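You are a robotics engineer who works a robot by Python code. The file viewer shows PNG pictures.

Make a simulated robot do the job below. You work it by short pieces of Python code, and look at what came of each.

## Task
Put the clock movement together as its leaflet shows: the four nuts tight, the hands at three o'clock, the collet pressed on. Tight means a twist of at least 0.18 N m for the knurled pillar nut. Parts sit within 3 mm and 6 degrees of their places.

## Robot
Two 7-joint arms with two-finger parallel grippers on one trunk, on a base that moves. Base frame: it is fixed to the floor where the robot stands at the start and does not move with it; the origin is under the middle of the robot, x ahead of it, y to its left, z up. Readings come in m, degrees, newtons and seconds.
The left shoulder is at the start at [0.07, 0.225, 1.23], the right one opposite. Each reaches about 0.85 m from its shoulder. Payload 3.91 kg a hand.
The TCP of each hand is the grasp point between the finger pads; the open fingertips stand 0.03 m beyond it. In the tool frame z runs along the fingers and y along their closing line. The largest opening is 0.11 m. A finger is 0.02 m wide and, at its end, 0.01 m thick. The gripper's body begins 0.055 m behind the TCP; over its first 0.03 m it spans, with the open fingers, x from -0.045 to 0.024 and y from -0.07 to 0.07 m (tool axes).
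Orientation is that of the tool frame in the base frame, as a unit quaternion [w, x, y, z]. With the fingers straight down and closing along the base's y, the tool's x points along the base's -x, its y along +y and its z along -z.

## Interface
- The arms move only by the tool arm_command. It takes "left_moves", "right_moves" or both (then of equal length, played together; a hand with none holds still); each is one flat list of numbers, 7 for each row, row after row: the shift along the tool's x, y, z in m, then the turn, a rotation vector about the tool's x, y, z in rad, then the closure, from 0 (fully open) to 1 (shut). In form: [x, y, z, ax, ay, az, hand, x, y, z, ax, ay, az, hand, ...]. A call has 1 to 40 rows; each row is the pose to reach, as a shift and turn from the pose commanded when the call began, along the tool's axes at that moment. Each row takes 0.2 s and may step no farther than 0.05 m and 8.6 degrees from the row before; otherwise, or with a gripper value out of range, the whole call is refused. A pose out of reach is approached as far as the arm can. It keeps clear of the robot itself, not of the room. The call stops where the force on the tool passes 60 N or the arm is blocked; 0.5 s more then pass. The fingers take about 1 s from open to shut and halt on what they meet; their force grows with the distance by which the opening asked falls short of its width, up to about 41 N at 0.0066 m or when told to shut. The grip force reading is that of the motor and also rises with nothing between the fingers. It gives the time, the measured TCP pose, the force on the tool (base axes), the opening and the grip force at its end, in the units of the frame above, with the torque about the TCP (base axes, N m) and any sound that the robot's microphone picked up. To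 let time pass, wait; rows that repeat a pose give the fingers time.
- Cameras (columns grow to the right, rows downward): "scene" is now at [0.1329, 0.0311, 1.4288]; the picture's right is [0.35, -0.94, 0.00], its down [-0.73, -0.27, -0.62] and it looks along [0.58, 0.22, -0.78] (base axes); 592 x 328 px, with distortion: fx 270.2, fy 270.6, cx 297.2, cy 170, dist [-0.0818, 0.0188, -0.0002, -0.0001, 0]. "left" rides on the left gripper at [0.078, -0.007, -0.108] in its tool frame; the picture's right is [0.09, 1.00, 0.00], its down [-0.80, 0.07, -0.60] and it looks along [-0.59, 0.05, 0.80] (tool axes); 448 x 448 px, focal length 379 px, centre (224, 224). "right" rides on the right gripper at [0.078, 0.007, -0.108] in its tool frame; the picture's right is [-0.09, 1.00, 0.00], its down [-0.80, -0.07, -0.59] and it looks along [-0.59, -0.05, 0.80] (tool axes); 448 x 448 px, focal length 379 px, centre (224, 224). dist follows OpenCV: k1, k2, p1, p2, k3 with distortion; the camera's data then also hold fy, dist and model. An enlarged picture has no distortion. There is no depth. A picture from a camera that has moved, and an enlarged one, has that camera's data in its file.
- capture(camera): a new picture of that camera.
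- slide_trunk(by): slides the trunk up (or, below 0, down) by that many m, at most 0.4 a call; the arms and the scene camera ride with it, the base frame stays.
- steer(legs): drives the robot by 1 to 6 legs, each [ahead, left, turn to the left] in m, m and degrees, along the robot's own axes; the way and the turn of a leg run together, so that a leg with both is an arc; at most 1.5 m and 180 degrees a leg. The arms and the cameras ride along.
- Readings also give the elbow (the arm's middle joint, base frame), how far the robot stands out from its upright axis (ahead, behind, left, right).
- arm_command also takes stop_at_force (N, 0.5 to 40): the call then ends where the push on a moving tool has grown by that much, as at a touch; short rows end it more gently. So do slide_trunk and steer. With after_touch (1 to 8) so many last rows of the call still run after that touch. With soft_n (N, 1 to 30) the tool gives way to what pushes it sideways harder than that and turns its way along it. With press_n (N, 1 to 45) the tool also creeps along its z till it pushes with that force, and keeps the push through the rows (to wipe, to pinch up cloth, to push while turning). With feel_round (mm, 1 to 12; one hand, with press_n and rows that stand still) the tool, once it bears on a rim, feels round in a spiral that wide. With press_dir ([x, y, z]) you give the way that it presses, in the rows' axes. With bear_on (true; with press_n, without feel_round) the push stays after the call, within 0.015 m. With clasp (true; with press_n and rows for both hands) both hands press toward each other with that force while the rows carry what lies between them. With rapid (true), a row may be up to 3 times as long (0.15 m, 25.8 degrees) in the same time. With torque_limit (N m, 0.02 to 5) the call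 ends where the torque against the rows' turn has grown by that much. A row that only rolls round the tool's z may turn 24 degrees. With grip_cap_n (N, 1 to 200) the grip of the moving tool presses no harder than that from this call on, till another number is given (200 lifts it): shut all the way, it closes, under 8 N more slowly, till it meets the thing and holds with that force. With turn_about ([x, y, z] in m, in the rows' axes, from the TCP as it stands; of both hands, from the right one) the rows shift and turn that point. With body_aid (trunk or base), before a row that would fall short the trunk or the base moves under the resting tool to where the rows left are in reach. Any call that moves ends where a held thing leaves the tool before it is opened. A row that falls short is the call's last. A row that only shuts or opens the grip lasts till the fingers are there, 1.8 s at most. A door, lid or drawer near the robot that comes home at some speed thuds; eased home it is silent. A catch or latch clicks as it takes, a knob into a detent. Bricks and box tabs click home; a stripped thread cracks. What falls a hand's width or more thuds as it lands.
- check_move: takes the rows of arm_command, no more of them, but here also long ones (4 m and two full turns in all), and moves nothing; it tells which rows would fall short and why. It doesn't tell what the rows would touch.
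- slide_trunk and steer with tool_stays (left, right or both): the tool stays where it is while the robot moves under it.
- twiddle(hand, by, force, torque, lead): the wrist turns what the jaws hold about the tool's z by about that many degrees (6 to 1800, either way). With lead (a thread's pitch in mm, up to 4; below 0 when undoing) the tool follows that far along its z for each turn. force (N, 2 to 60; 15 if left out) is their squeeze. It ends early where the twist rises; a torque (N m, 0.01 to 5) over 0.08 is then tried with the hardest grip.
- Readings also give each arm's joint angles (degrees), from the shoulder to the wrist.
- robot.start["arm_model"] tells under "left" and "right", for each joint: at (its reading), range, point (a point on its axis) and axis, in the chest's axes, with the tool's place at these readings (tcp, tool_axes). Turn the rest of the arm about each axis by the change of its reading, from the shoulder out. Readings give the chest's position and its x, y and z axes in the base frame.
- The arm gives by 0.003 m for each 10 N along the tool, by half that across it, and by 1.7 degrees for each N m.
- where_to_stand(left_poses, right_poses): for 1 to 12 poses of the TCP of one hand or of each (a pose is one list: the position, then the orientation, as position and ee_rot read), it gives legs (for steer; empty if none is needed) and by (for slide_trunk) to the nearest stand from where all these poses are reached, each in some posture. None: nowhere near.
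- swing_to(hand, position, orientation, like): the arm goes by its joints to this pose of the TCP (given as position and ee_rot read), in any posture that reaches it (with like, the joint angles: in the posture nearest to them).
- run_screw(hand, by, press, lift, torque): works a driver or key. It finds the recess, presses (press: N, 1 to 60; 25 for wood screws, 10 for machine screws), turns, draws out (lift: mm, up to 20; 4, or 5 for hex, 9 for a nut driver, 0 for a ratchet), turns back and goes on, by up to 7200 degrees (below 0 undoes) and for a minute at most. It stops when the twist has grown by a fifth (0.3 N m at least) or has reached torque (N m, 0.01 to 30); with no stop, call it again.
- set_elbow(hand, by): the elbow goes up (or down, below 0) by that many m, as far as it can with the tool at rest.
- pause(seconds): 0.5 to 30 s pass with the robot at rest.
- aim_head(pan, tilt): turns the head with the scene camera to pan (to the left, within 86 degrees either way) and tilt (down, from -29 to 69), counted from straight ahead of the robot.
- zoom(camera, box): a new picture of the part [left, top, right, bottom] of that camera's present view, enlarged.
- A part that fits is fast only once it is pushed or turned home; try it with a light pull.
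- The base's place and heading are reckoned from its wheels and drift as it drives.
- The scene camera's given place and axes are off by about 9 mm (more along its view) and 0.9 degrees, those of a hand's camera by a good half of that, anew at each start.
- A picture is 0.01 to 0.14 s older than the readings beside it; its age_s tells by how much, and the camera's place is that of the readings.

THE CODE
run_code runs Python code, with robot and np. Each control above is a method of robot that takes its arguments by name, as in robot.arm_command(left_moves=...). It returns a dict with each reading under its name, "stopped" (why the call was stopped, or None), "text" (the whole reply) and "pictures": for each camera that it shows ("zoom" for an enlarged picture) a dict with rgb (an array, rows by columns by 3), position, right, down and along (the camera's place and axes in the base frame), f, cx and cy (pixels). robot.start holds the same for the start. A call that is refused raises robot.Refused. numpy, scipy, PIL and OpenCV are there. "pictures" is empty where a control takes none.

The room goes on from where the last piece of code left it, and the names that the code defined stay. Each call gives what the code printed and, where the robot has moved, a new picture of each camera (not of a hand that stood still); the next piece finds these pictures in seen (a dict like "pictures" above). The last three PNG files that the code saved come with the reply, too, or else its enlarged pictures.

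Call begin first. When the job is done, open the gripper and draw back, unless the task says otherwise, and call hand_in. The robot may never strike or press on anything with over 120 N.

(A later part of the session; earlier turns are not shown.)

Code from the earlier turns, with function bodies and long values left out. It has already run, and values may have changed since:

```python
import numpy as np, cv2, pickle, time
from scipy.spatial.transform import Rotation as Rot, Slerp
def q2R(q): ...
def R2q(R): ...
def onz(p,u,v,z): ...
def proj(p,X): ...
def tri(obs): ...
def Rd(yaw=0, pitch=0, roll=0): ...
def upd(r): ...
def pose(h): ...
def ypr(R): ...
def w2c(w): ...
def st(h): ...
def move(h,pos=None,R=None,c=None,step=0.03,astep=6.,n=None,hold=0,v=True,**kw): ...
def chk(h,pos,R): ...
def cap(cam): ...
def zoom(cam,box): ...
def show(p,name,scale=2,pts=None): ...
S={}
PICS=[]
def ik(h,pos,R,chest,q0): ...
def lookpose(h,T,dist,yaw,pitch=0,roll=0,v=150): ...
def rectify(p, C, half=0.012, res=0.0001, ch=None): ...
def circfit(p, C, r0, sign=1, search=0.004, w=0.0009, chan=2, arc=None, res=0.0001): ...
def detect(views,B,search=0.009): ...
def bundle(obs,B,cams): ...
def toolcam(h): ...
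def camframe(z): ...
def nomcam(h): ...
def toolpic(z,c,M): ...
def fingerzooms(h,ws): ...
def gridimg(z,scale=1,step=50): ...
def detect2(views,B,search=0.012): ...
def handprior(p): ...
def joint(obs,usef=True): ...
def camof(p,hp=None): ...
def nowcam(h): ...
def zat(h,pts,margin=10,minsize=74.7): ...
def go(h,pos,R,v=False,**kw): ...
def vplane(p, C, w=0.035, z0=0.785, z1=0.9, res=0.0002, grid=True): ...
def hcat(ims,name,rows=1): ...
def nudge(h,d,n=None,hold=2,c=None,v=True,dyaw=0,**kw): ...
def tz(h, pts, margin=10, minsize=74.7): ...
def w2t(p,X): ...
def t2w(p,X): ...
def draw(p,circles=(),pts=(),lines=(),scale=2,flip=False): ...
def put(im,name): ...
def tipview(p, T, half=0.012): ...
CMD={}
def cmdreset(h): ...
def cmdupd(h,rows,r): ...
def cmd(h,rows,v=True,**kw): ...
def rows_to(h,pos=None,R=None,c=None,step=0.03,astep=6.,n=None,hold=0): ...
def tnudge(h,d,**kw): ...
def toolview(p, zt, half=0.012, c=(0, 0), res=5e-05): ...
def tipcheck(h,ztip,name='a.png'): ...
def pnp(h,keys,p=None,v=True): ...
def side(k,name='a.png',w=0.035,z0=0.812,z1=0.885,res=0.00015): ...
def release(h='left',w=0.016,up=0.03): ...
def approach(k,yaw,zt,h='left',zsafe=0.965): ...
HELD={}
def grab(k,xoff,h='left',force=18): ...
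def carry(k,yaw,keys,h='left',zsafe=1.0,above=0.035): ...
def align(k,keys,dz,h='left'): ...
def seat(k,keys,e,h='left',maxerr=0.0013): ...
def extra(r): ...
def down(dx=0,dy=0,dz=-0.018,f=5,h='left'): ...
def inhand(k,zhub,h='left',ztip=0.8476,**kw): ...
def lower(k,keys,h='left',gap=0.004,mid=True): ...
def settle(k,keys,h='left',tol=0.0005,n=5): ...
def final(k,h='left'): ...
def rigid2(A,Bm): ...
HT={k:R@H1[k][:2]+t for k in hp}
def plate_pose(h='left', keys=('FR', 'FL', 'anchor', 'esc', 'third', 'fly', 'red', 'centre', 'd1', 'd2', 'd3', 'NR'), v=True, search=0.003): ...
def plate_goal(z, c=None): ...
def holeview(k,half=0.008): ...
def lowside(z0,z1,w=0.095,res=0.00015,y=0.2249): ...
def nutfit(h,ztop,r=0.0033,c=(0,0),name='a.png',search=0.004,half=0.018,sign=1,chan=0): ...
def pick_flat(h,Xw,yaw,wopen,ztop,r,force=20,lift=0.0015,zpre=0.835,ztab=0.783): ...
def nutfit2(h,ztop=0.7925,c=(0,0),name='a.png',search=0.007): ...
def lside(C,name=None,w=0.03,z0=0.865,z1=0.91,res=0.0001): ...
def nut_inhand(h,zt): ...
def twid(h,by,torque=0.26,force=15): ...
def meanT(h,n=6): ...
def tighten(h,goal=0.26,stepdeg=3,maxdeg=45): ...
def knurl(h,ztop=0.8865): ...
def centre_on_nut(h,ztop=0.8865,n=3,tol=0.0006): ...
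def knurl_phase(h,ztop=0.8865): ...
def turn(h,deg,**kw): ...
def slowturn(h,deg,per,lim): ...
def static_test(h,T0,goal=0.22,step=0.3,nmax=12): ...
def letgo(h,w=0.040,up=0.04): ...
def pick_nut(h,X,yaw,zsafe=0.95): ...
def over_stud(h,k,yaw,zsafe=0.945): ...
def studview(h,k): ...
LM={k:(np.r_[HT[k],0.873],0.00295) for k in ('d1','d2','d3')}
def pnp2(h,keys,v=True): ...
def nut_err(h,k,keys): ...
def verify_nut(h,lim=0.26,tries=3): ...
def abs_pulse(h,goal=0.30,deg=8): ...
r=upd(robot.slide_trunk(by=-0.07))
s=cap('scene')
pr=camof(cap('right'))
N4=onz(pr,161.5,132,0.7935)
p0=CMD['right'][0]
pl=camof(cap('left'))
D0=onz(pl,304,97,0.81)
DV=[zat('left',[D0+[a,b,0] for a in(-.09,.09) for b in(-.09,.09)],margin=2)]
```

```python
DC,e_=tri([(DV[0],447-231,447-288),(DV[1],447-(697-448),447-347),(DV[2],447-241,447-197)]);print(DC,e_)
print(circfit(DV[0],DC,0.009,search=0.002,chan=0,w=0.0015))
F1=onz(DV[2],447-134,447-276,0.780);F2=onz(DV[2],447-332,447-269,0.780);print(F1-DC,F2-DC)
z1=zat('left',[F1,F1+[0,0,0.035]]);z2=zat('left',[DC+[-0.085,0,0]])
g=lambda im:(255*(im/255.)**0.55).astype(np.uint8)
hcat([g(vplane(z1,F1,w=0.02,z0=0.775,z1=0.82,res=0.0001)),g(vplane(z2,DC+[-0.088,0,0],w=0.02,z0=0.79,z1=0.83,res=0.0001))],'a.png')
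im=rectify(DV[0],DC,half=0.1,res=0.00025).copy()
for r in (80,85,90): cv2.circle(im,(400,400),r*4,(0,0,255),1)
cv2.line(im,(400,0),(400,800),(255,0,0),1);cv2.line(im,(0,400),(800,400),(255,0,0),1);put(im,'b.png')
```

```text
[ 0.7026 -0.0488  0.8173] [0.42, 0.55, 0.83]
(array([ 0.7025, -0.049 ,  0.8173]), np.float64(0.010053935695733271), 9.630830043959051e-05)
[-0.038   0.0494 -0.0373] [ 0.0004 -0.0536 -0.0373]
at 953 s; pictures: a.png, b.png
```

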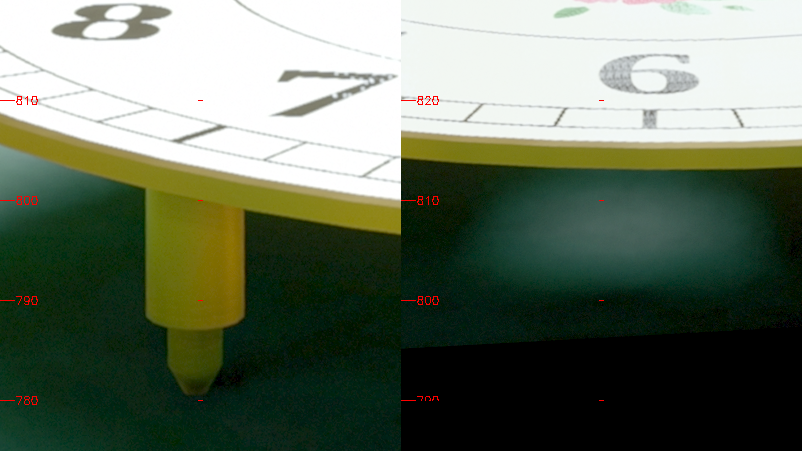

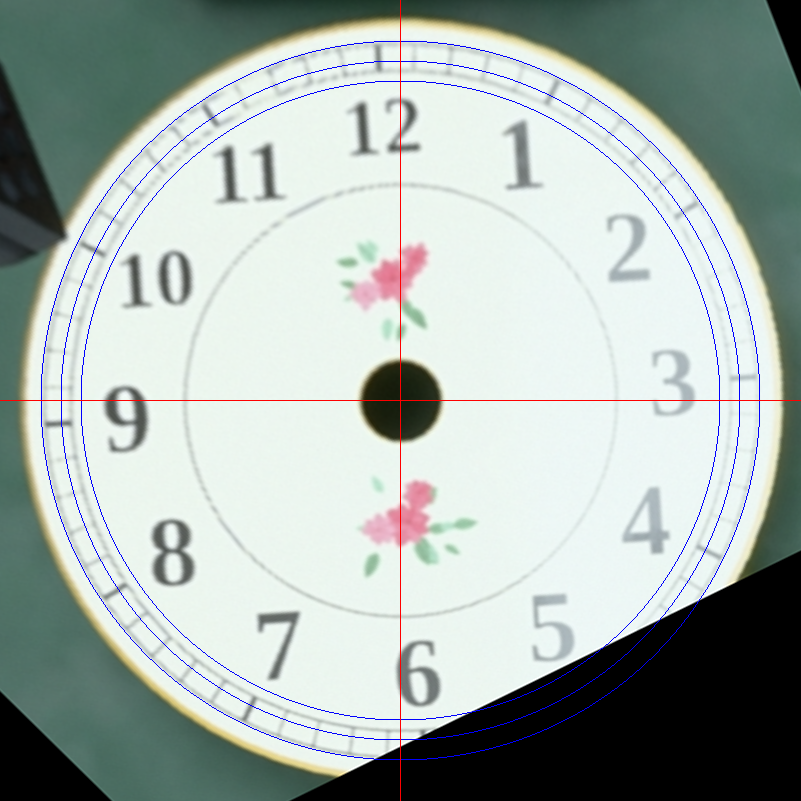

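```python
go('left',[0.53,-0.07,0.98],Rd(0,-48))
go('left',[0.70,-0.13,1.05],Rd(20))
go('right',[1.02,-0.12,1.05],Rd(160))
def Rside(az,camfront=True):
    # tool z level, pointing at azimuth az (deg); tool y upright
    z=np.array([np.cos(np.radians(az)),np.sin(np.radians(az)),0]);y=np.array([0,0,1. if camfront else -1.]);x=np.cross(y,z)
    return Rot.from_matrix(np.stack([x,y,z],1))
print(Rside(90).as_matrix()[:,0])
def best(h,pos,R,ch,q0s):
    out=[ik(h,np.array(pos),R,np.array(ch),np.array(q,float)) for q in q0s]
    out.sort(key=lambda o:(round(o[1]),-o[2]));return out[0]
qs=[[110,40,-115,105,-70,8,90],[100,60,-110,90,-20,50,0]]
for ch in ([0.16,0.15,1.12],[0.16,0.24,1.12],[0.16,0.24,1.05]):
    o=[]
    for n,h,pos,R in (('nut3','right',[0.785,0.199,0.813],Rd(70)),('nut3L','left',[0.785,0.199,0.813],Rd(-70)),('collet','right',[0.755,0.267,0.812],Rd(70)),('colletL','left',[0.755,0.267,0.812],Rd(-70)),('FL','right',[0.645,0.277,0.91],Rd(70)),('hw','right',[0.488,-0.06,0.825],Rd(70)),('hh','right',[0.555,-0.135,0.812],Rd(90)),('dialF','right',[0.708,-0.14,0.816],Rside(90)),('dialB','right',[0.708,-0.14,0.816],Rside(90,False)),('putF','right',[0.573,0.133,0.902],Rside(90)),('putB','right',[0.573,0.133,0.902],Rside(90,False))):
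        q,e_,m=best(h,pos,R,ch,qs);o.append(f"{n}:{e_:.0f}/{m:.0f}")
        if n[:3] in('dia','put'): o[-1]+=str(q.round(0))
    print(ch,' '.join(o))
```

```text
[-1.  0.  0.]
[0.16, 0.15, 1.12] nut3:11/0 nut3L:0/16 collet:31/0 colletL:0/17 FL:0/5 hw:0/9 hh:0/11 dialF:0/20[ 63.  47. -94.  43. -29.  95. 121.] dialB:0/22[ 58.  50. -90.  47.   2.  93. -30.] putF:0/35[ 20.  47. -36. 109. -41.  33. 129.] putB:0/33[ 46.  59. -74. 111. -11.  38. -37.]
[0.16, 0.24, 1.12] nut3:0/14 nut3L:6/0 collet:0/7 colletL:0/16 FL:0/20 hw:0/4 hh:0/6 dialF:3/0[ 58.  38. -90.  13.  -0. 115. 148.] dialB:3/0[ 58.  38. -90.  13.  -0. 115. -32.] putF:0/36[ 14.  57. -27. 108. -44.  47. 127.] putB:0/34[ 43.  71. -71. 110. -10.  51. -37.]
[0.16, 0.24, 1.05] nut3:0/14 nut3L:4/0 collet:0/8 colletL:0/16 FL:0/20 hw:0/0 hh:0/0 dialF:0/9[ 70.  53. -99.  38. -18. 106. 136.] dialB:0/10[ 64.  54. -89.  40.   2. 105. -23.] putF:0/29[ 15.  61. -21. 115. -41.  46. 140.] putB:0/27[ 47.  76. -66. 117.  -9.  50. -27.]
at 961 s; pictures: scene, right, left
```

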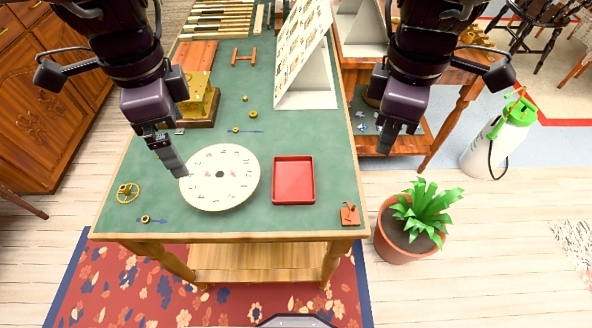

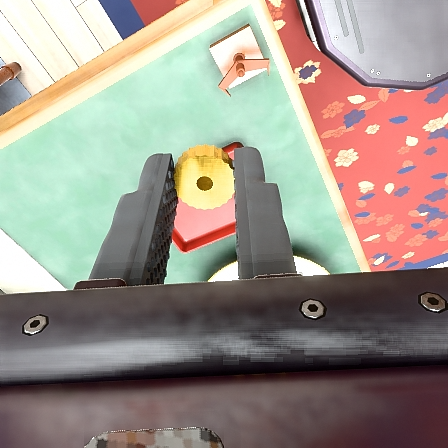

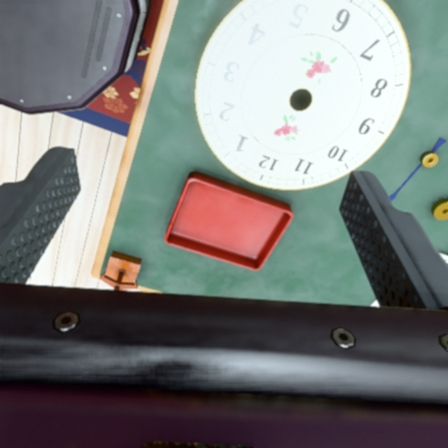

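```python
r=upd(robot.slide_trunk(by=0.07))
r=upd(robot.steer(legs=[[0,0,-91.4]]));print(S['robot x, y, heading'],r['stopped'],extra(r))
upd(robot.aim_head(pan=0,tilt=55))
x,y,hd=S['robot x, y, heading']
r=upd(robot.steer(legs=[[0,0,-hd],[0.05-x,0,0]]));print(S['robot x, y, heading'],r['stopped'],extra(r))
```

```text
[0.8875, -0.5294, -2.2] None 
[0.0608, -0.5292, 0.2] None
at 973 s; pictures: scene, right, left
```

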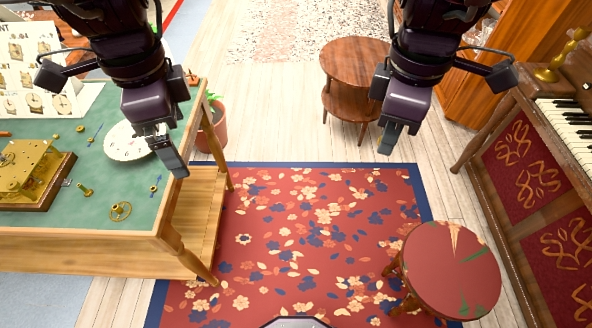

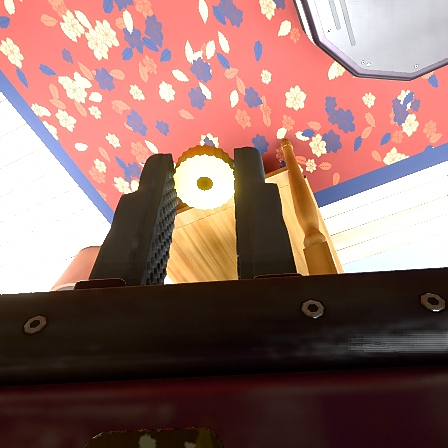

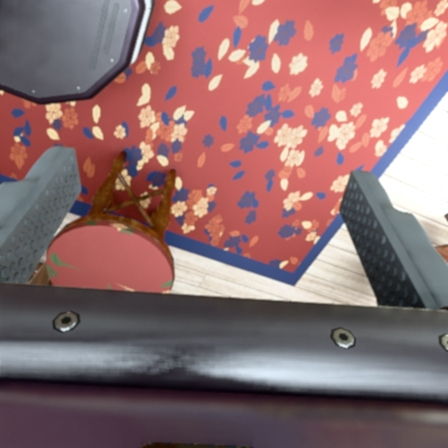

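```python
sA=cap('scene');zA=zoom('scene',[120,220,240,310]);show(zA,'a.png')
r=upd(robot.steer(legs=[[0,0.13-S['robot x, y, heading'][1],0]]));print(S['robot x, y, heading'],r['stopped'],extra(r),S['chest axes'])
sB=cap('scene');zB=zoom('scene',[300,220,420,310]);show(zB,'b.png')
```

```text
[0.0617, 0.138, -0.2] None  [[1.0, -0.0032, -0.0035], [0.0032, 0.9999, -0.016], [0.0036, 0.016, 0.9999]]
at 977 s; pictures: scene, right, left, a.png, b.png
```

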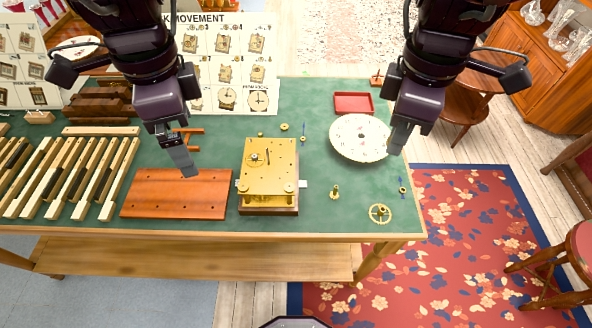

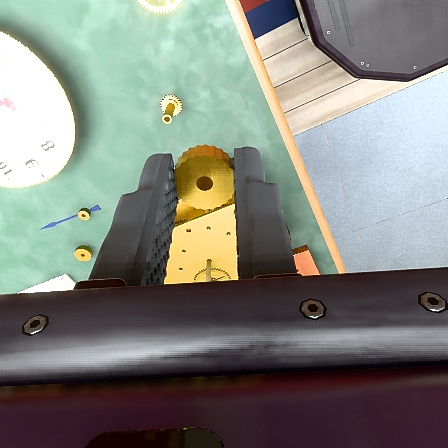

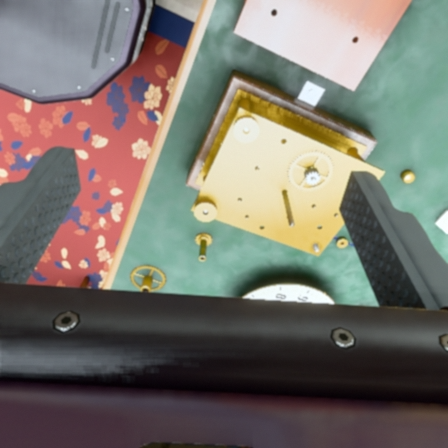

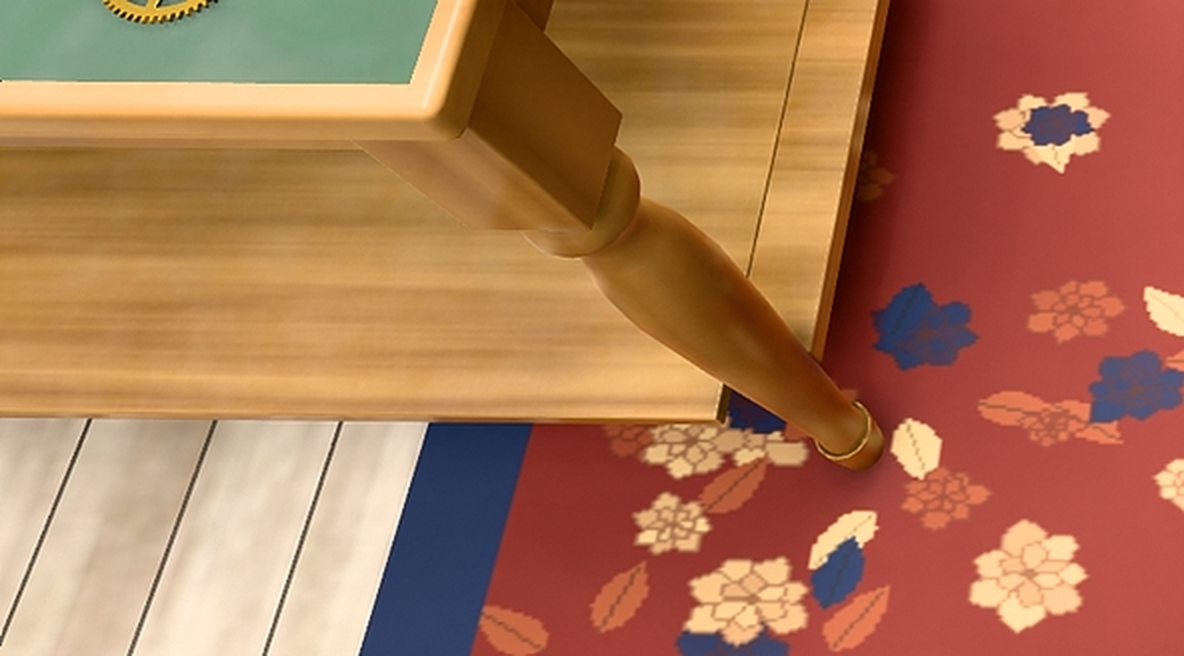

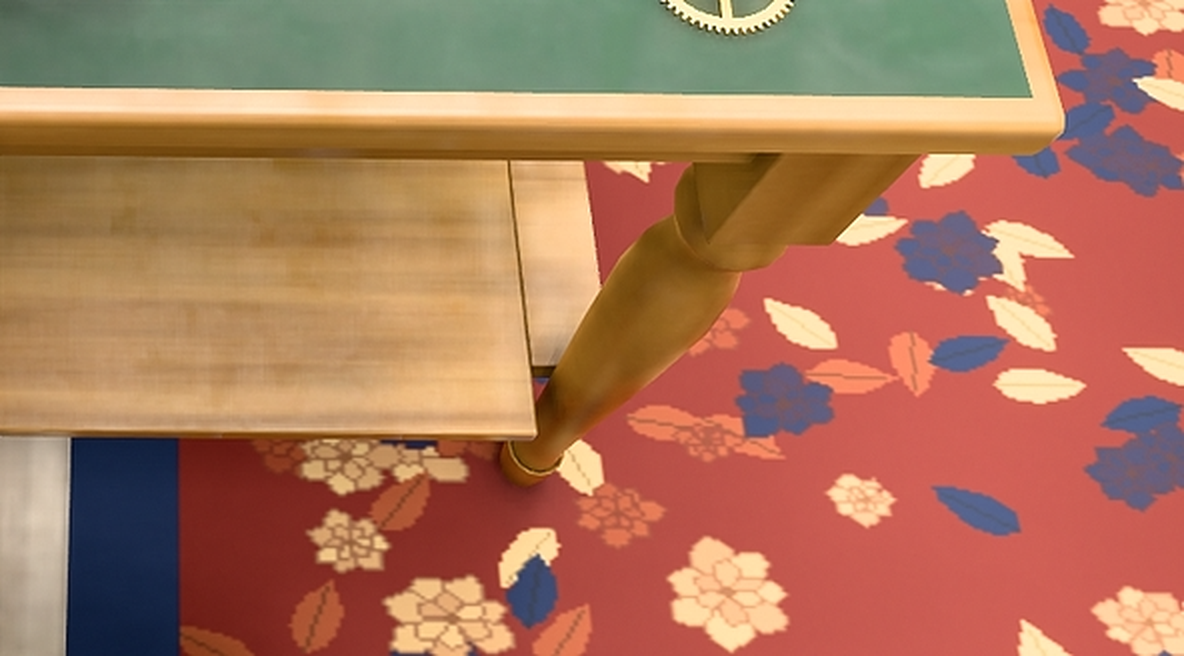

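```python
print('shelf',tri([(zA,717/2,416/2),(zB,537/2,434/2)]));print('top corner',tri([(zA,440/2,118/2),(zB,1058/2,125/2)]))
pl=camof(cap('left'))
A_=[onz(pl,205.5,210,0.8865),onz(pl,246,130.5,0.8865),onz(pl,317,247.5,0.8835)]
print(A_);th,R2,t2,res=rigid2(A_,[HT['NR'],HT['NL'],HT['FR']]);print(np.degrees(th),R2@np.array([0.57,0.22])+t2-[0.57,0.22],res*1000)
```

```text
shelf (array([ 0.4503, -0.0986,  0.2209]), [0.85, 0.85])
top corner (array([ 0.4327, -0.1765,  0.7736]), [0.99, 0.99])
[array([0.509 , 0.1673, 0.8865]), array([0.5101, 0.2682, 0.8865]), array([0.6514, 0.1684, 0.8835])]
-0.13765413504158222 [-0.0081  0.0061] [[ 0.0403  1.0004]
 [ 1.8205 -2.3024]
 [-1.8608  1.302 ]]
at 977 s; pictures: none, as the robot has not moved
```

```python
r=upd(robot.steer(legs=[[0.158-S['robot x, y, heading'][0],0,0]]));print(S['robot x, y, heading'],r['stopped'],extra(r))
r=upd(robot.slide_trunk(by=-0.09));upd(robot.pause(seconds=2));print(S['chest position'],S['chest axes'],st('left'),st('right'))
lib9=r'''
def upd(r):
    for k,v in r.items():
        if k in('pictures','text'): continue
        if k.endswith('_position') and k[:4] in('left','righ'): v=list(np.round(FRM[0].apply(v)+FRM[1],4))
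        elif k.endswith('_ee_rot'): v=R2q(FRM[0]*q2R(v))
        S[k]=v
    return r
def tag(p,cam):
    p=dict(p); p['cam']=cam
    p['position']=FRM[0].apply(p['position'])+FRM[1]
    for a in('right','down','along'): p[a]=FRM[0].apply(p[a])
    if cam!='scene': p['tp'],p['tR']=pose(cam)
    PICS.append(p); p['id']=len(PICS)-1
    return p
def reframe(th,t):
    Rz=Rot.from_euler('z',th); t=np.r_[t,0][:3]
    FRM[0],FRM[1]=Rz*FRM[0],Rz.apply(FRM[1])+t
    upd(robot.pause(seconds=0.5));cmdreset('left');cmdreset('right')
'''
open('lib9.py','w').write(lib9);FRM=[Rot.identity(),np.zeros(3)];exec(lib9)
reframe(0,[-0.008,0.006])
go('right',[0.55,-0.04,1.03],Rd(70),v=True)
LM['NRn']=(np.r_[HT['NR'],0.8865],0.0034);LM['NLn']=(np.r_[HT['NL'],0.8865],0.0034)
def regview(h,keys,search=0.005):
    out={};ims=[]
    for k in keys:
        C,r_=LM[k];uv=proj(nowcam(h),C)
        if uv.min()<10 or uv[0]>438 or uv[1]>280: continue
        p=zat(h,[C]);Xh,rr,e_=circfit(p,C,r_+0.0001,search=search,chan=0,w=0.0006,sign=0)
        if abs(rr-r_)<0.0004 and e_<0.00009: out[k]=(Xh,p)
        ims.append(tipview(p,C,0.007))
    print({k:((v[0]-LM[k][0])[:2]*1000).round(1) for k,v in out.items()});return out,ims
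REG=[]
for yaw in (-40,-90,-150):
    p_,R_=lookpose('left',[0.57,0.225,0.873],0.30,yaw)
    if go('left',p_,R_) is None: continue
    o,ims=regview('left',list(LM));REG.append(o)
hcat(ims,'a.png')
```

```text
[0.1596, 0.1396, 0.0] None 
[0.1613, 0.1548, 1.126] [[1.0, -0.0029, -0.0035], [0.0028, 0.9999, -0.015], [0.0035, 0.015, 0.9999]] left p=[0.5583 0.3174 1.0296] ypr=[-71.61  -0.28   0.2 ] F=[-1.0, -0.2, 0.6] T=[-0.01, 0.01, 0.01] w=0.1099 g=0.0 right p=[ 0.5587 -0.0008  1.029 ] ypr=[68.81  0.16 -0.03] F=[0.4, -0.1, -0.5] T=[0.03, 0.0, 0.03] w=0.0234 g=19.2
right p=[ 0.552  -0.0425  1.0301] ypr=[69.73 -0.13  0.19] F=[0.7, -0.3, -1.3] T=[0.0, 0.02, 0.03] w=0.0234 g=19.3 | stopped: None | 
{'d1': array([ 1.3, -3.8]), 'd2': array([ 1.6, -4.3]), 'd3': array([ 2.4, -3.4]), 'NRn': array([ 1.4, -3.2]), 'NLn': array([ 2. , -3.3])}
{'d1': array([ 0.9, -2.9]), 'd2': array([ 0.9, -3.6]), 'd3': array([ 2.1, -3.1]), 'NRn': array([ 1.6, -2.3]), 'NLn': array([ 2.2, -2.9])}
{'d1': array([ 1. , -1.6]), 'd2': array([ 1.1, -2.3]), 'd3': array([ 2.3, -1.6]), 'NRn': array([ 1.9, -1.1]), 'NLn': array([ 2.5, -1.6])}
at 995 s; pictures: scene, right, left, a.png
```

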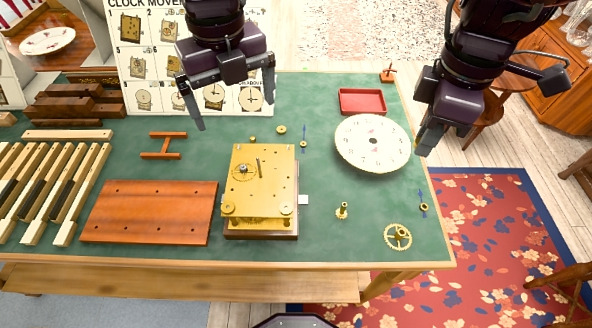

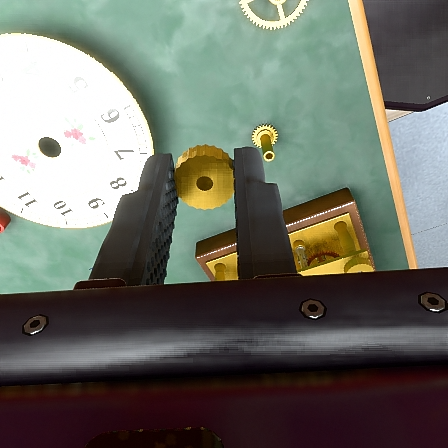

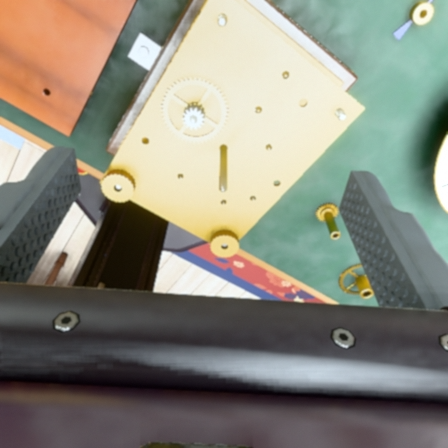

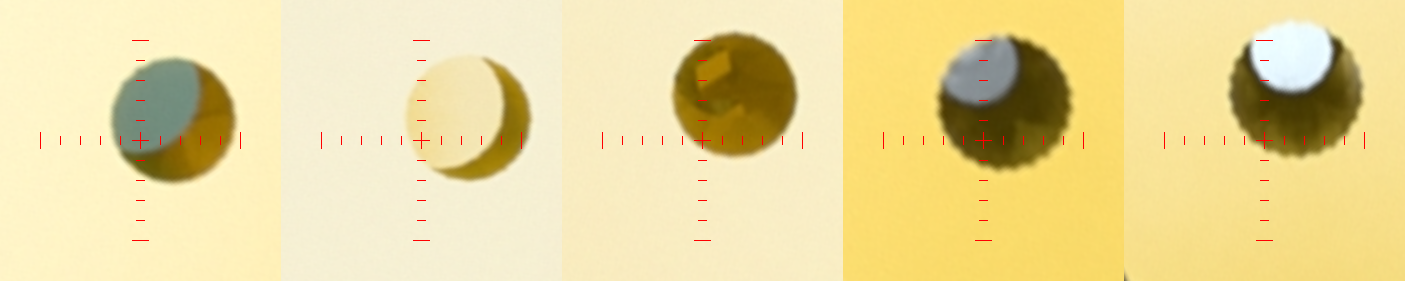

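```python
ks=list(LM);A_=[np.mean([o[k][0] for o in REG],0) for k in ks]
th,R2,t2,res=rigid2(A_,[LM[k][0] for k in ks]);print(np.degrees(th),t2,(res*1000).round(2))
for k,r_ in zip(ks,res): LM[k]=(LM[k][0]+np.r_[r_,0],0.0031 if k[0]=='d' else 0.0034)
reframe(th,t2)
go('left',[0.59,0.45,1.0],Rd(-90,-46),v=True)
go('left',[0.59,0.45,0.92],Rd(-90,-46),v=True,step=0.01)
HELD['nut']=nut_inhand('right',HELD['zg']-0.7935)
go('right',[0.62,0.08,0.985],Rd(60))
over_stud('right','FR',45,zsafe=0.985)
e=nut_err('right','FR',['d1','d2','d3'])
studview('right','FR')
```

```text
0.4717744243031542 [ 0.0001 -0.0018] [[-0.23  0.16]
 [-0.3   0.02]
 [ 0.13 -0.03]
 [ 0.33  0.14]
 [ 0.07 -0.29]]
left p=[0.5917 0.4499 1.0023] ypr=[-90.39 -45.95   0.36] F=[0.9, -1.2, -0.2] T=[-0.03, -0.01, 0.0] w=0.1099 g=0.1 | stopped: None | 
left p=[0.5901 0.4509 0.9189] ypr=[-90.39 -45.95   0.36] F=[-0.1, 0.2, -0.4] T=[-0.03, 0.0, 0.01] w=0.1099 g=0.1 | stopped: None | 
in hand [-0.01  0.06 20.78] 3.36 0.02
right p=[0.6447 0.1733 0.9212] ypr=[44.88 -0.15  0.06] F=[-1.1, -0.1, 0.0] T=[-0.01, 0.0, -0.02] w=0.0234 g=19.0 | stopped: None | 
d1:[-0.8  1.1] r3.17 d2:[-0.6  1.2] r3.15 d3:out corr [ 0.76 -0.93 -0.51]
err mm [ 0.    0.85 -3.3 ]
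prior err mm [ 0.77 -0.05]
at 1010 s; pictures: scene, right, left, a.png
```

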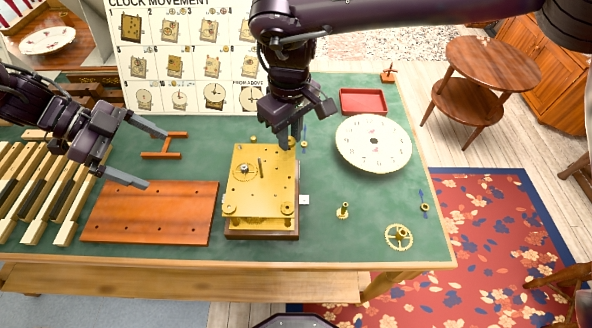

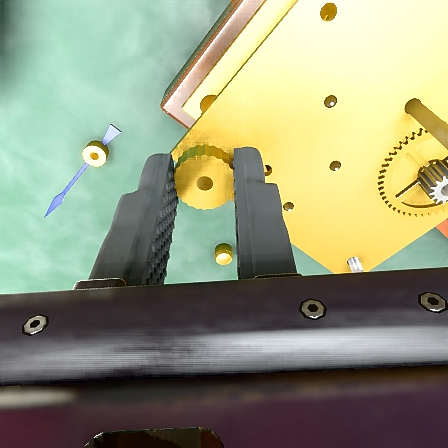

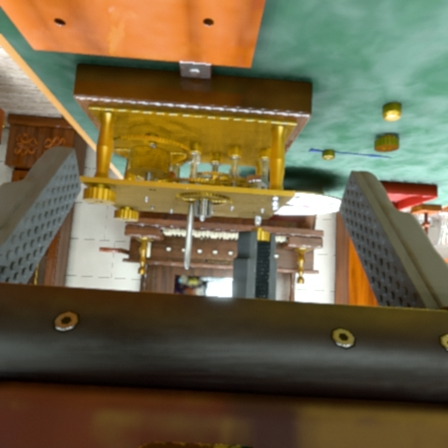

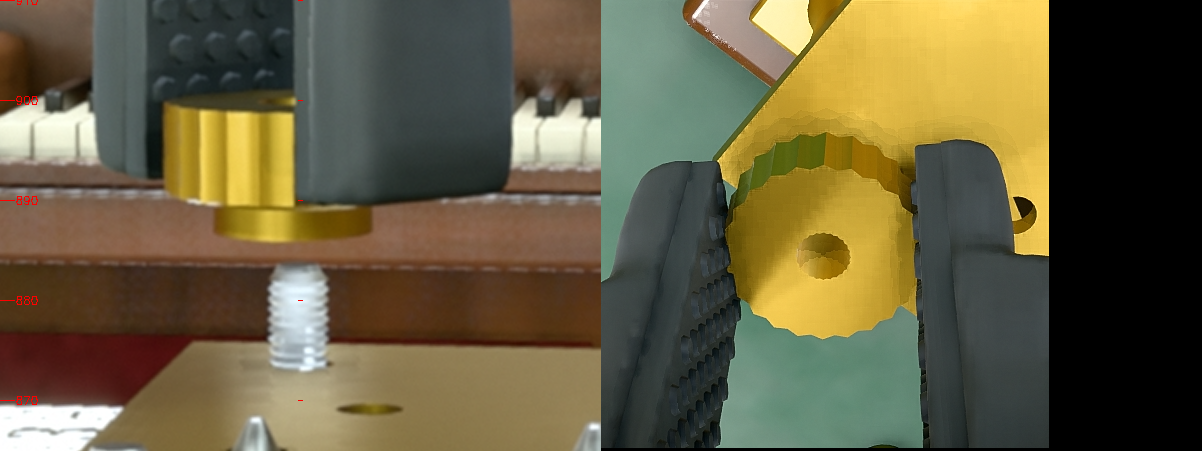

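```python
nudge('right',[-0.0005,0.0007,-0.0015],v=False)
e=nut_err('right','FR',['d1','d2'])
a0=lside(HT['FR'])
nudge('right',[0,0,-0.011],n=14,stop_at_force=3.5)
upd(robot.pause(seconds=0.5));print(st('right'));e=nut_err('right','FR',['d1','d2'])
hcat([a0,lside(HT['FR'])],'a.png')
```

```text
d1:[ 0.1 -0.7] r3.18 d2:[ 0.2 -0.5] r3.13 corr [-0.13  0.64 -0.16]
err mm [ 0.07 -0.61 -1.66]
right p=[0.6442 0.1736 0.914 ] ypr=[44.88 -0.15  0.06] F=[2.5, -2.4, -2.0] T=[-0.03, 0.02, 0.04] w=0.0234 g=18.7 | stopped: stopped in row 13 (right hand): the force on the tool changed by as much as was asked; the commanded pose now lies on the row's line, as far along as the tool got | 
right p=[0.6442 0.1735 0.914 ] ypr=[45.03 -0.15  0.06] F=[-0.7, -0.7, -1.3] T=[0.0, -0.01, 0.01] w=0.0234 g=18.5
d1:[-0.1  0.4] r3.19 d2:[0.2 0.6] r3.11 corr [ 0.05 -0.26 -0.54]
err mm [0.58 0.14 5.47]
at 1015 s; pictures: scene, right, a.png
```

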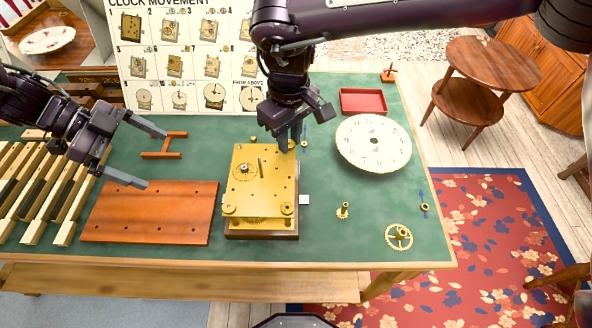

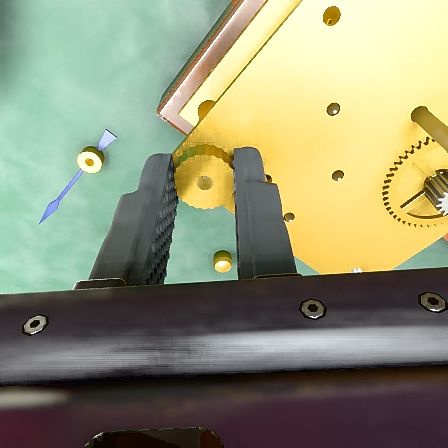

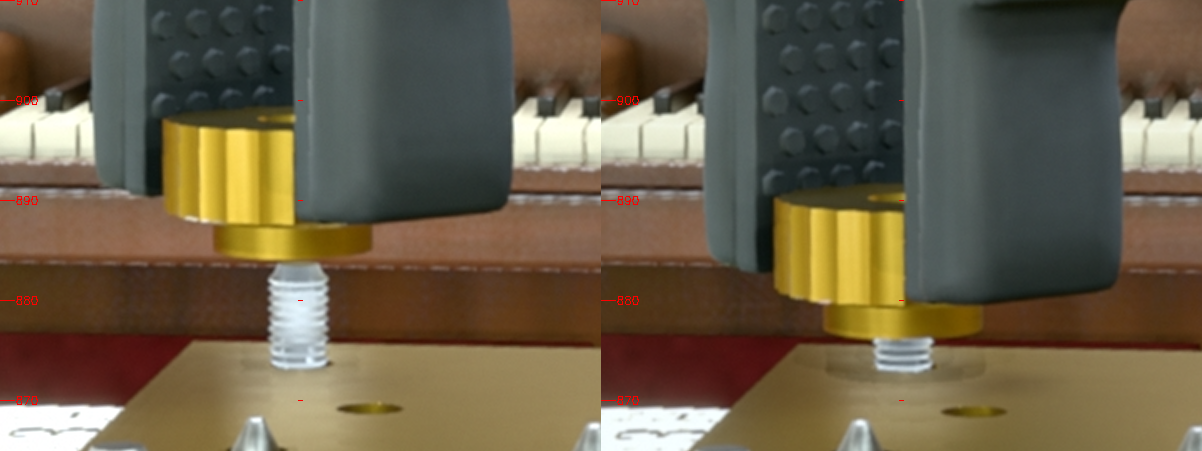

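```python
def screw_down(h,k,view):
    r=twid(h,1080,force=25)
    for i in range(2):
        if r['stopped']: break
        r=twid(h,540,force=40)
    return r
r=screw_down('right','FR',lside)
put(lside(HT['FR']),'a.png')
```

```text
right p=[0.6445 0.1733 0.9137] ypr=[44.52 -0.4   0.08] F=[0.7, -0.4, -0.4] T=[0.01, 0.01, -0.03] w=0.0375 g=0.1
fingers rolled: 1080.0 | strokes: 7 None
right p=[0.6437 0.1726 0.912 ] ypr=[167.15  -0.17  -0.44] F=[0.2, -0.6, 0.7] T=[-0.02, 0.0, -0.04] w=0.0362 g=0.0
fingers rolled: 394.0 | strokes: 5 | stopped: the twist at the wrist rose to the torque asked for the twist at the wrist rose to the torque asked for
at 1123 s; pictures: scene, right, a.png
```

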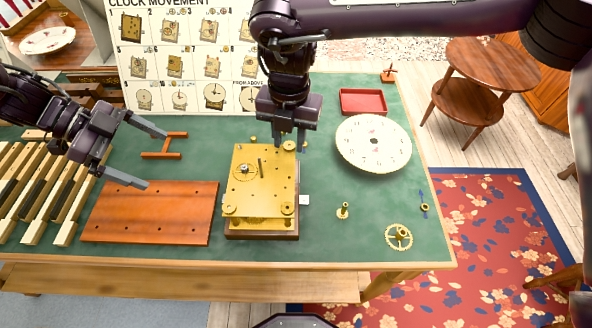

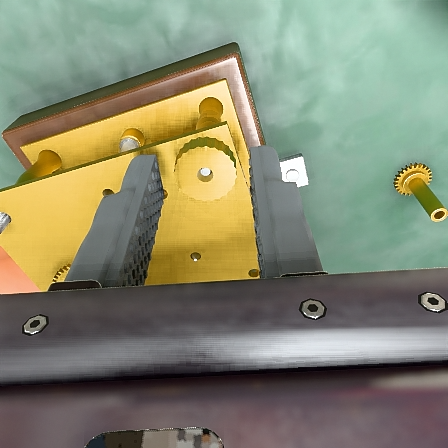

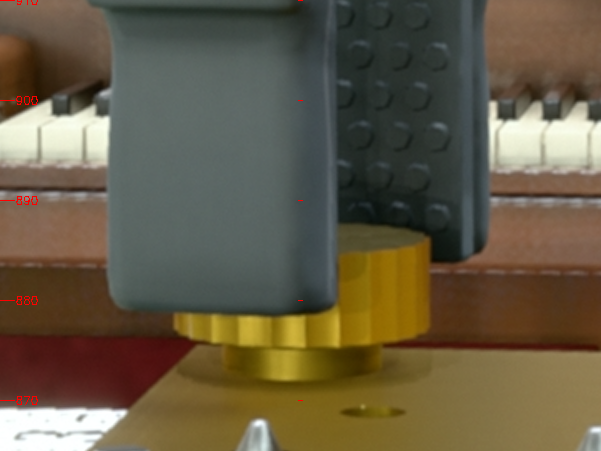

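```python
def check_nut(h):
    nudge(h,[0,0,0.0005],v=False);cmdreset(h)
    p0=CMD[h][0];y=ypr(CMD[h][1])[0]
    move(h,[p0[0],p0[1],0.9095],Rd(y),n=3,hold=2,stop_at_force=4,v=False)
    d=centre_on_nut(h)
    if d is None: return
    cmd(h,[0,0,0,0,0,0,1.0],grip_cap_n=200);upd(robot.pause(seconds=0.5))
    return abs_pulse(h,0.32,7)
check_nut('right')
letgo('right')
p0=CMD['right'][0];go('right',[p0[0],p0[1],0.97],None)
go('right',[0.56,0.15,0.97],Rd(100))
go('right',[*HT['NR'],0.95],Rd(100),v=True)
go('right',[*HT['NR'],0.925],Rd(100),step=0.008)
d=centre_on_nut('right',tol=0.001,n=2)
if d is not None:
    check_nut('right')
    letgo('right')
hcat([lside(HT['FR']),lside(HT['NR'])],'a.png')
```

```text
nut [0.6439 0.1727 0.8865] [ 0.58 -0.   23.51] 3.38 0.04
right p=[0.6429 0.1739 0.9097] ypr=[167.26   0.1   -0.13] F=[0.2, 1.1, -0.4] T=[-0.07, -0.04, -0.03] w=0.0233 g=40.5 | stopped: None | 
rest -0.012
lim 0.333 hand 6.5 nut(mod15) 5.1 Tend 0.28 F [0.7, -0.9, 2.4] w 0.0233 (6.2, 10.7, array([ 1.1, -0.1])) None []
right p=[0.5017 0.1734 0.9491] ypr=[99.97 -0.25  0.06] F=[0.6, 0.6, -0.9] T=[0.03, 0.01, -0.01] w=0.0403 g=0.0 | stopped: None | 
nut [0.5006 0.1717 0.8865] [ 1.32  0.65 38.9 ] 3.37 0.04
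nut [0.501  0.1717 0.8865] [-0.61  0.58 39.15] 3.38 0.04
nut [0.4998 0.1715 0.8865] [-1.22  0.62 22.99] 3.36 0.03
nut [0.5006 0.1718 0.8865] [ 0.28  0.92 22.47] 3.36 0.02
nut [0.5004 0.1717 0.8865] [ 0.1   0.22 22.59] 3.36 0.03
right p=[0.5014 0.1723 0.9092] ypr=[100.13   0.34  -0.13] F=[0.1, 0.7, 0.0] T=[0.0, 0.0, 0.04] w=0.0241 g=40.7 | stopped: None | 
rest 0.092
lim 0.228 hand 0.2 nut(mod15) 1.4 Tend 0.08 F [3.4, -0.3, 0.4] w 0.0238 (1.8, 11.9, array([ 0.1, -0. ])) stopped in row 3 (right hand): the torque grew by the amount asked; the commanded pose is now the measured one []
at 1155 s; pictures: scene, right, a.png
```

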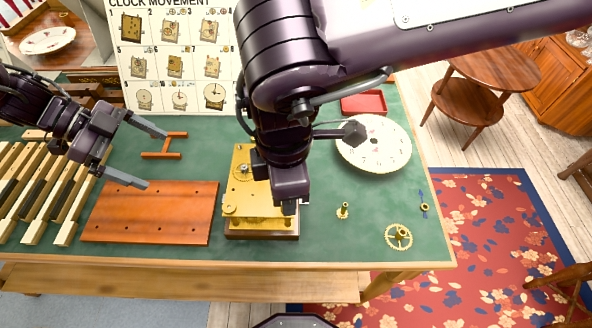

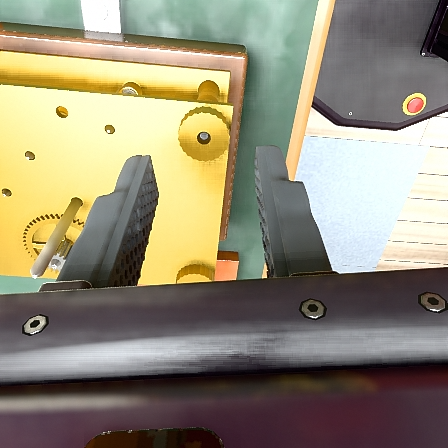

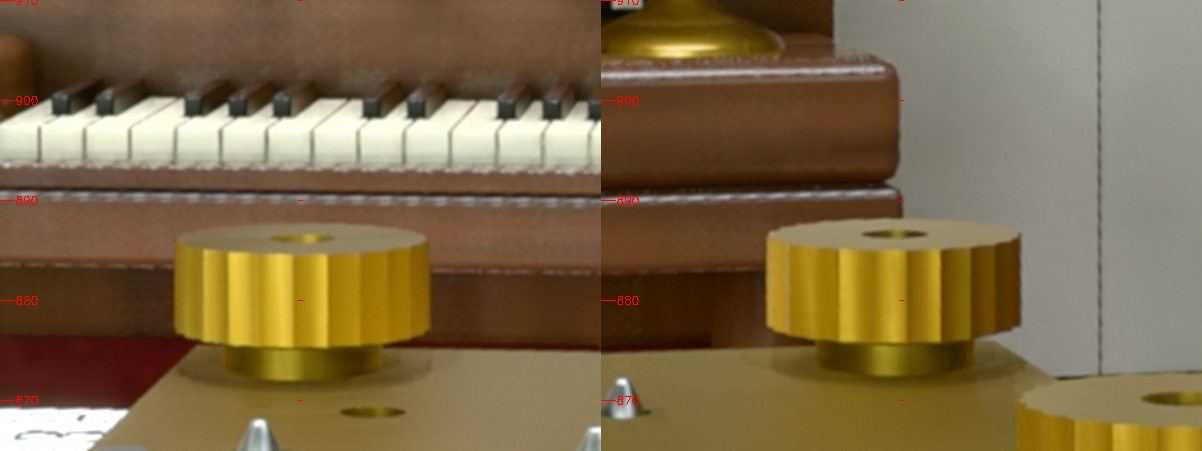

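```python
p0=CMD['right'][0];go('right',[p0[0],p0[1],0.98],None)
go('right',[0.59,-0.02,0.99],Rd(90,-48),c=0,v=True)
go('right',[0.59,-0.02,0.925],Rd(90,-48),step=0.01)
go('left',[0.59,0.45,1.0],Rd(-90,-46))
go('left',[0.70,0.30,1.0],Rd(-45),c=w2c(0.04),v=True)
upd(robot.aim_head(pan=0,tilt=45));sc=cap('scene');show(sc,'a.png')
print('C: bottom',onz(s,548/2,219/2,0.78))
for z in (0.9,1.0,1.05): print('C edge',z,onz(s,665/2,45/2,z))
```

```text
right p=[ 0.5904 -0.0192  0.9901] ypr=[ 89.84 -48.16   0.01] F=[0.0, -0.2, -0.6] T=[-0.05, -0.01, 0.02] w=0.11 g=0.1 | stopped: None | 
left p=[0.698  0.3011 1.0011] ypr=[-44.81  -0.15  -0.06] F=[0.1, 0.2, -0.4] T=[-0.03, -0.01, -0.01] w=0.0403 g=0.1 | stopped: None | 
C: bottom [0.8015 0.2208 0.78  ]
C edge 0.9 [0.9847 0.5218 0.9   ]
C edge 1.0 [0.9621 0.3157 1.    ]
C edge 1.05 [0.9508 0.2127 1.05  ]
at 1169 s; pictures: scene, right, left, a.png
```

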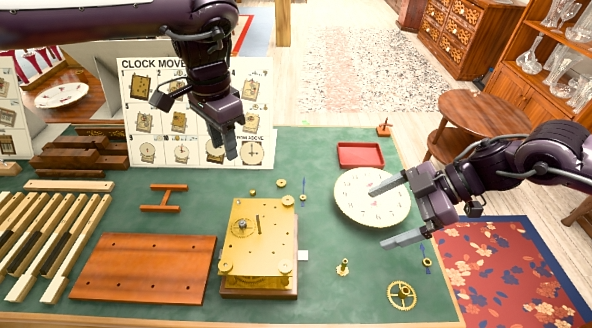

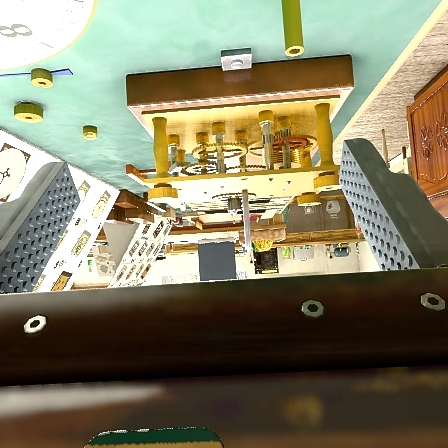

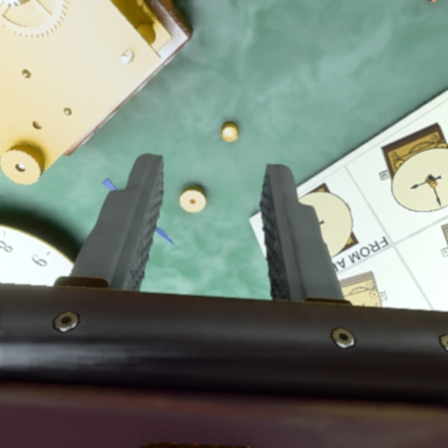

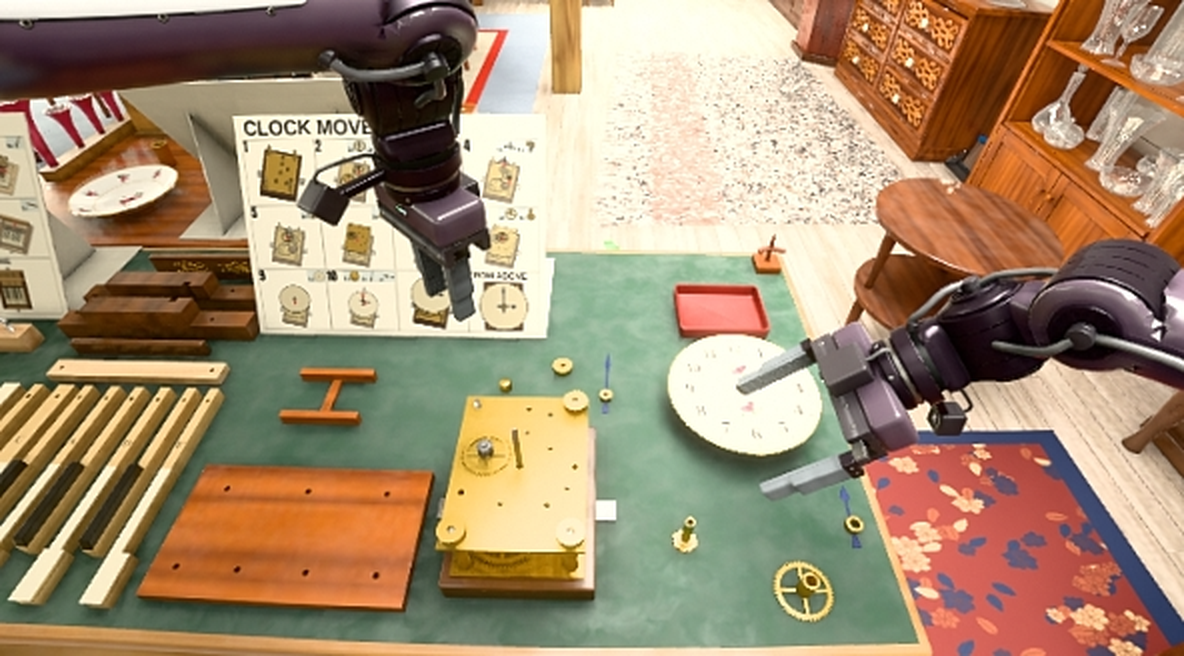

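```python
pl=camof(cap('left'));N3=onz(pl,193,201,0.7935);print(N3,'leaflet corner',onz(pl,249,218,0.782),'collet',onz(pl,230,133,0.792))
upd(robot.aim_head(pan=0,tilt=55))
pick_nut('left',N3,-45,zsafe=0.96)
over_stud('left','FL',-135,zsafe=0.97)
def rside(C,name=None,w=0.03,z0=0.865,z1=0.91,res=0.0001): return side([C[0],C[1],0],name,w,z0,z1,res)
e=nut_err('left','FL',['d2','d3','d1'])
put(rside(HT['FL']),'a.png')
```

```text
[0.7779 0.197  0.7935] leaflet corner [0.8366 0.2226 0.782 ] collet [0.7465 0.2701 0.792 ]
hand [0.7796 0.1981 0.8424] world [0.7782 0.1959 0.7935] tool [-0.52 -2.61 48.91] r 12.55 0.09
hand [0.7763 0.1968 0.8119] world [0.777  0.1971 0.7935] tool [-0.31  0.67 18.39] r 12.51 0.1
hand [0.777  0.1951 0.8124] world [0.7771 0.1952 0.7935] tool [ 0.02  0.2  18.85] r 12.52 0.1
left p=[0.7778 0.1958 0.8121] ypr=[-44.81   0.15   0.06] F=[-0.1, 0.4, 0.8] T=[-0.03, -0.02, 0.0] w=0.0231 g=19.7 | stopped: None | 
in hand [ 0.41 -0.07 18.26] 3.31 0.04
left p=[0.6442 0.2771 0.9193] ypr=[-135.33    0.11    0.04] F=[-0.3, -0.1, -0.9] T=[-0.02, 0.01, -0.01] w=0.0231 g=20.0 | stopped: None | 
d2:[ 2.8 -1. ] r3.24! d3:[-1.  -0.2] r3.13 d1:out corr [ 0.46 -0.   -0.47]
err mm [-0.3  -0.73 -4.16]
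at 1191 s; pictures: scene, left, a.png
```

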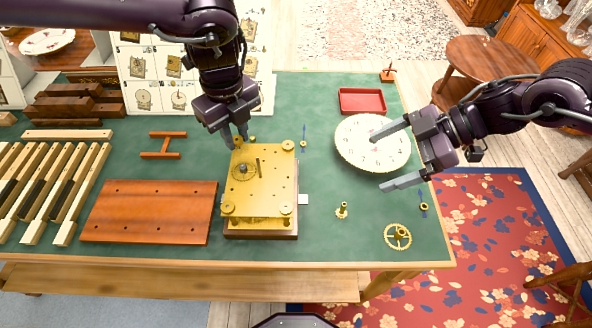

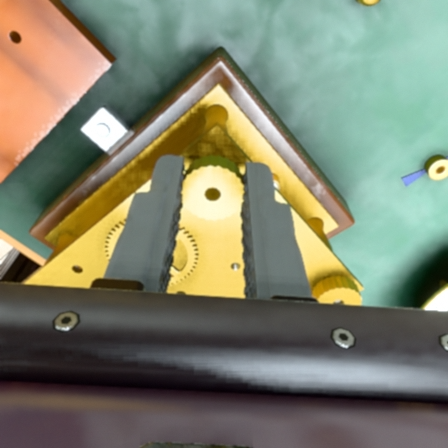

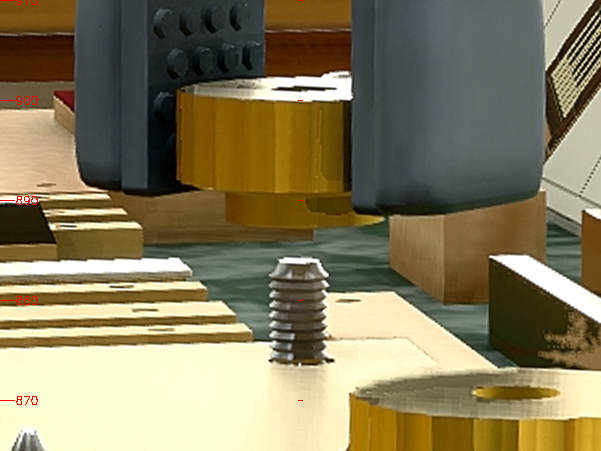

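```python
nudge('left',[-0.0007,-0.0005,-0.0015],v=False)
e=nut_err('left','FL',['d3'])
a0=rside(HT['FL'])
nudge('left',[0,0,-0.0115],n=14,stop_at_force=3.5)
upd(robot.pause(seconds=0.5));print(st('left'));e=nut_err('left','FL',['d3'])
hcat([a0,rside(HT['FL'])],'a.png')
```

```text
d3:[ 0.8 -0.2] r3.12 corr [-0.44  0.31  0.34]
err mm [-0.48 -1.29 -2.87]
left p=[0.6438 0.2772 0.9092] ypr=[-135.33    0.06    0.15] F=[0.8, -0.3, 0.1] T=[0.03, -0.04, 0.02] w=0.0231 g=19.7 | stopped: stopped in row 13 (left hand): the force on the tool changed by as much as was asked; the commanded pose now lies on the row's line, as far along as the tool got | 
left p=[0.6438 0.2771 0.9092] ypr=[-135.33    0.11    0.04] F=[-0.7, 2.4, -0.7] T=[0.03, 0.08, 0.02] w=0.0231 g=19.2
d3:out corr [0. 0. 0.]
err mm [ 0.16 -1.02  5.6 ]
at 1196 s; pictures: scene, left, a.png
```

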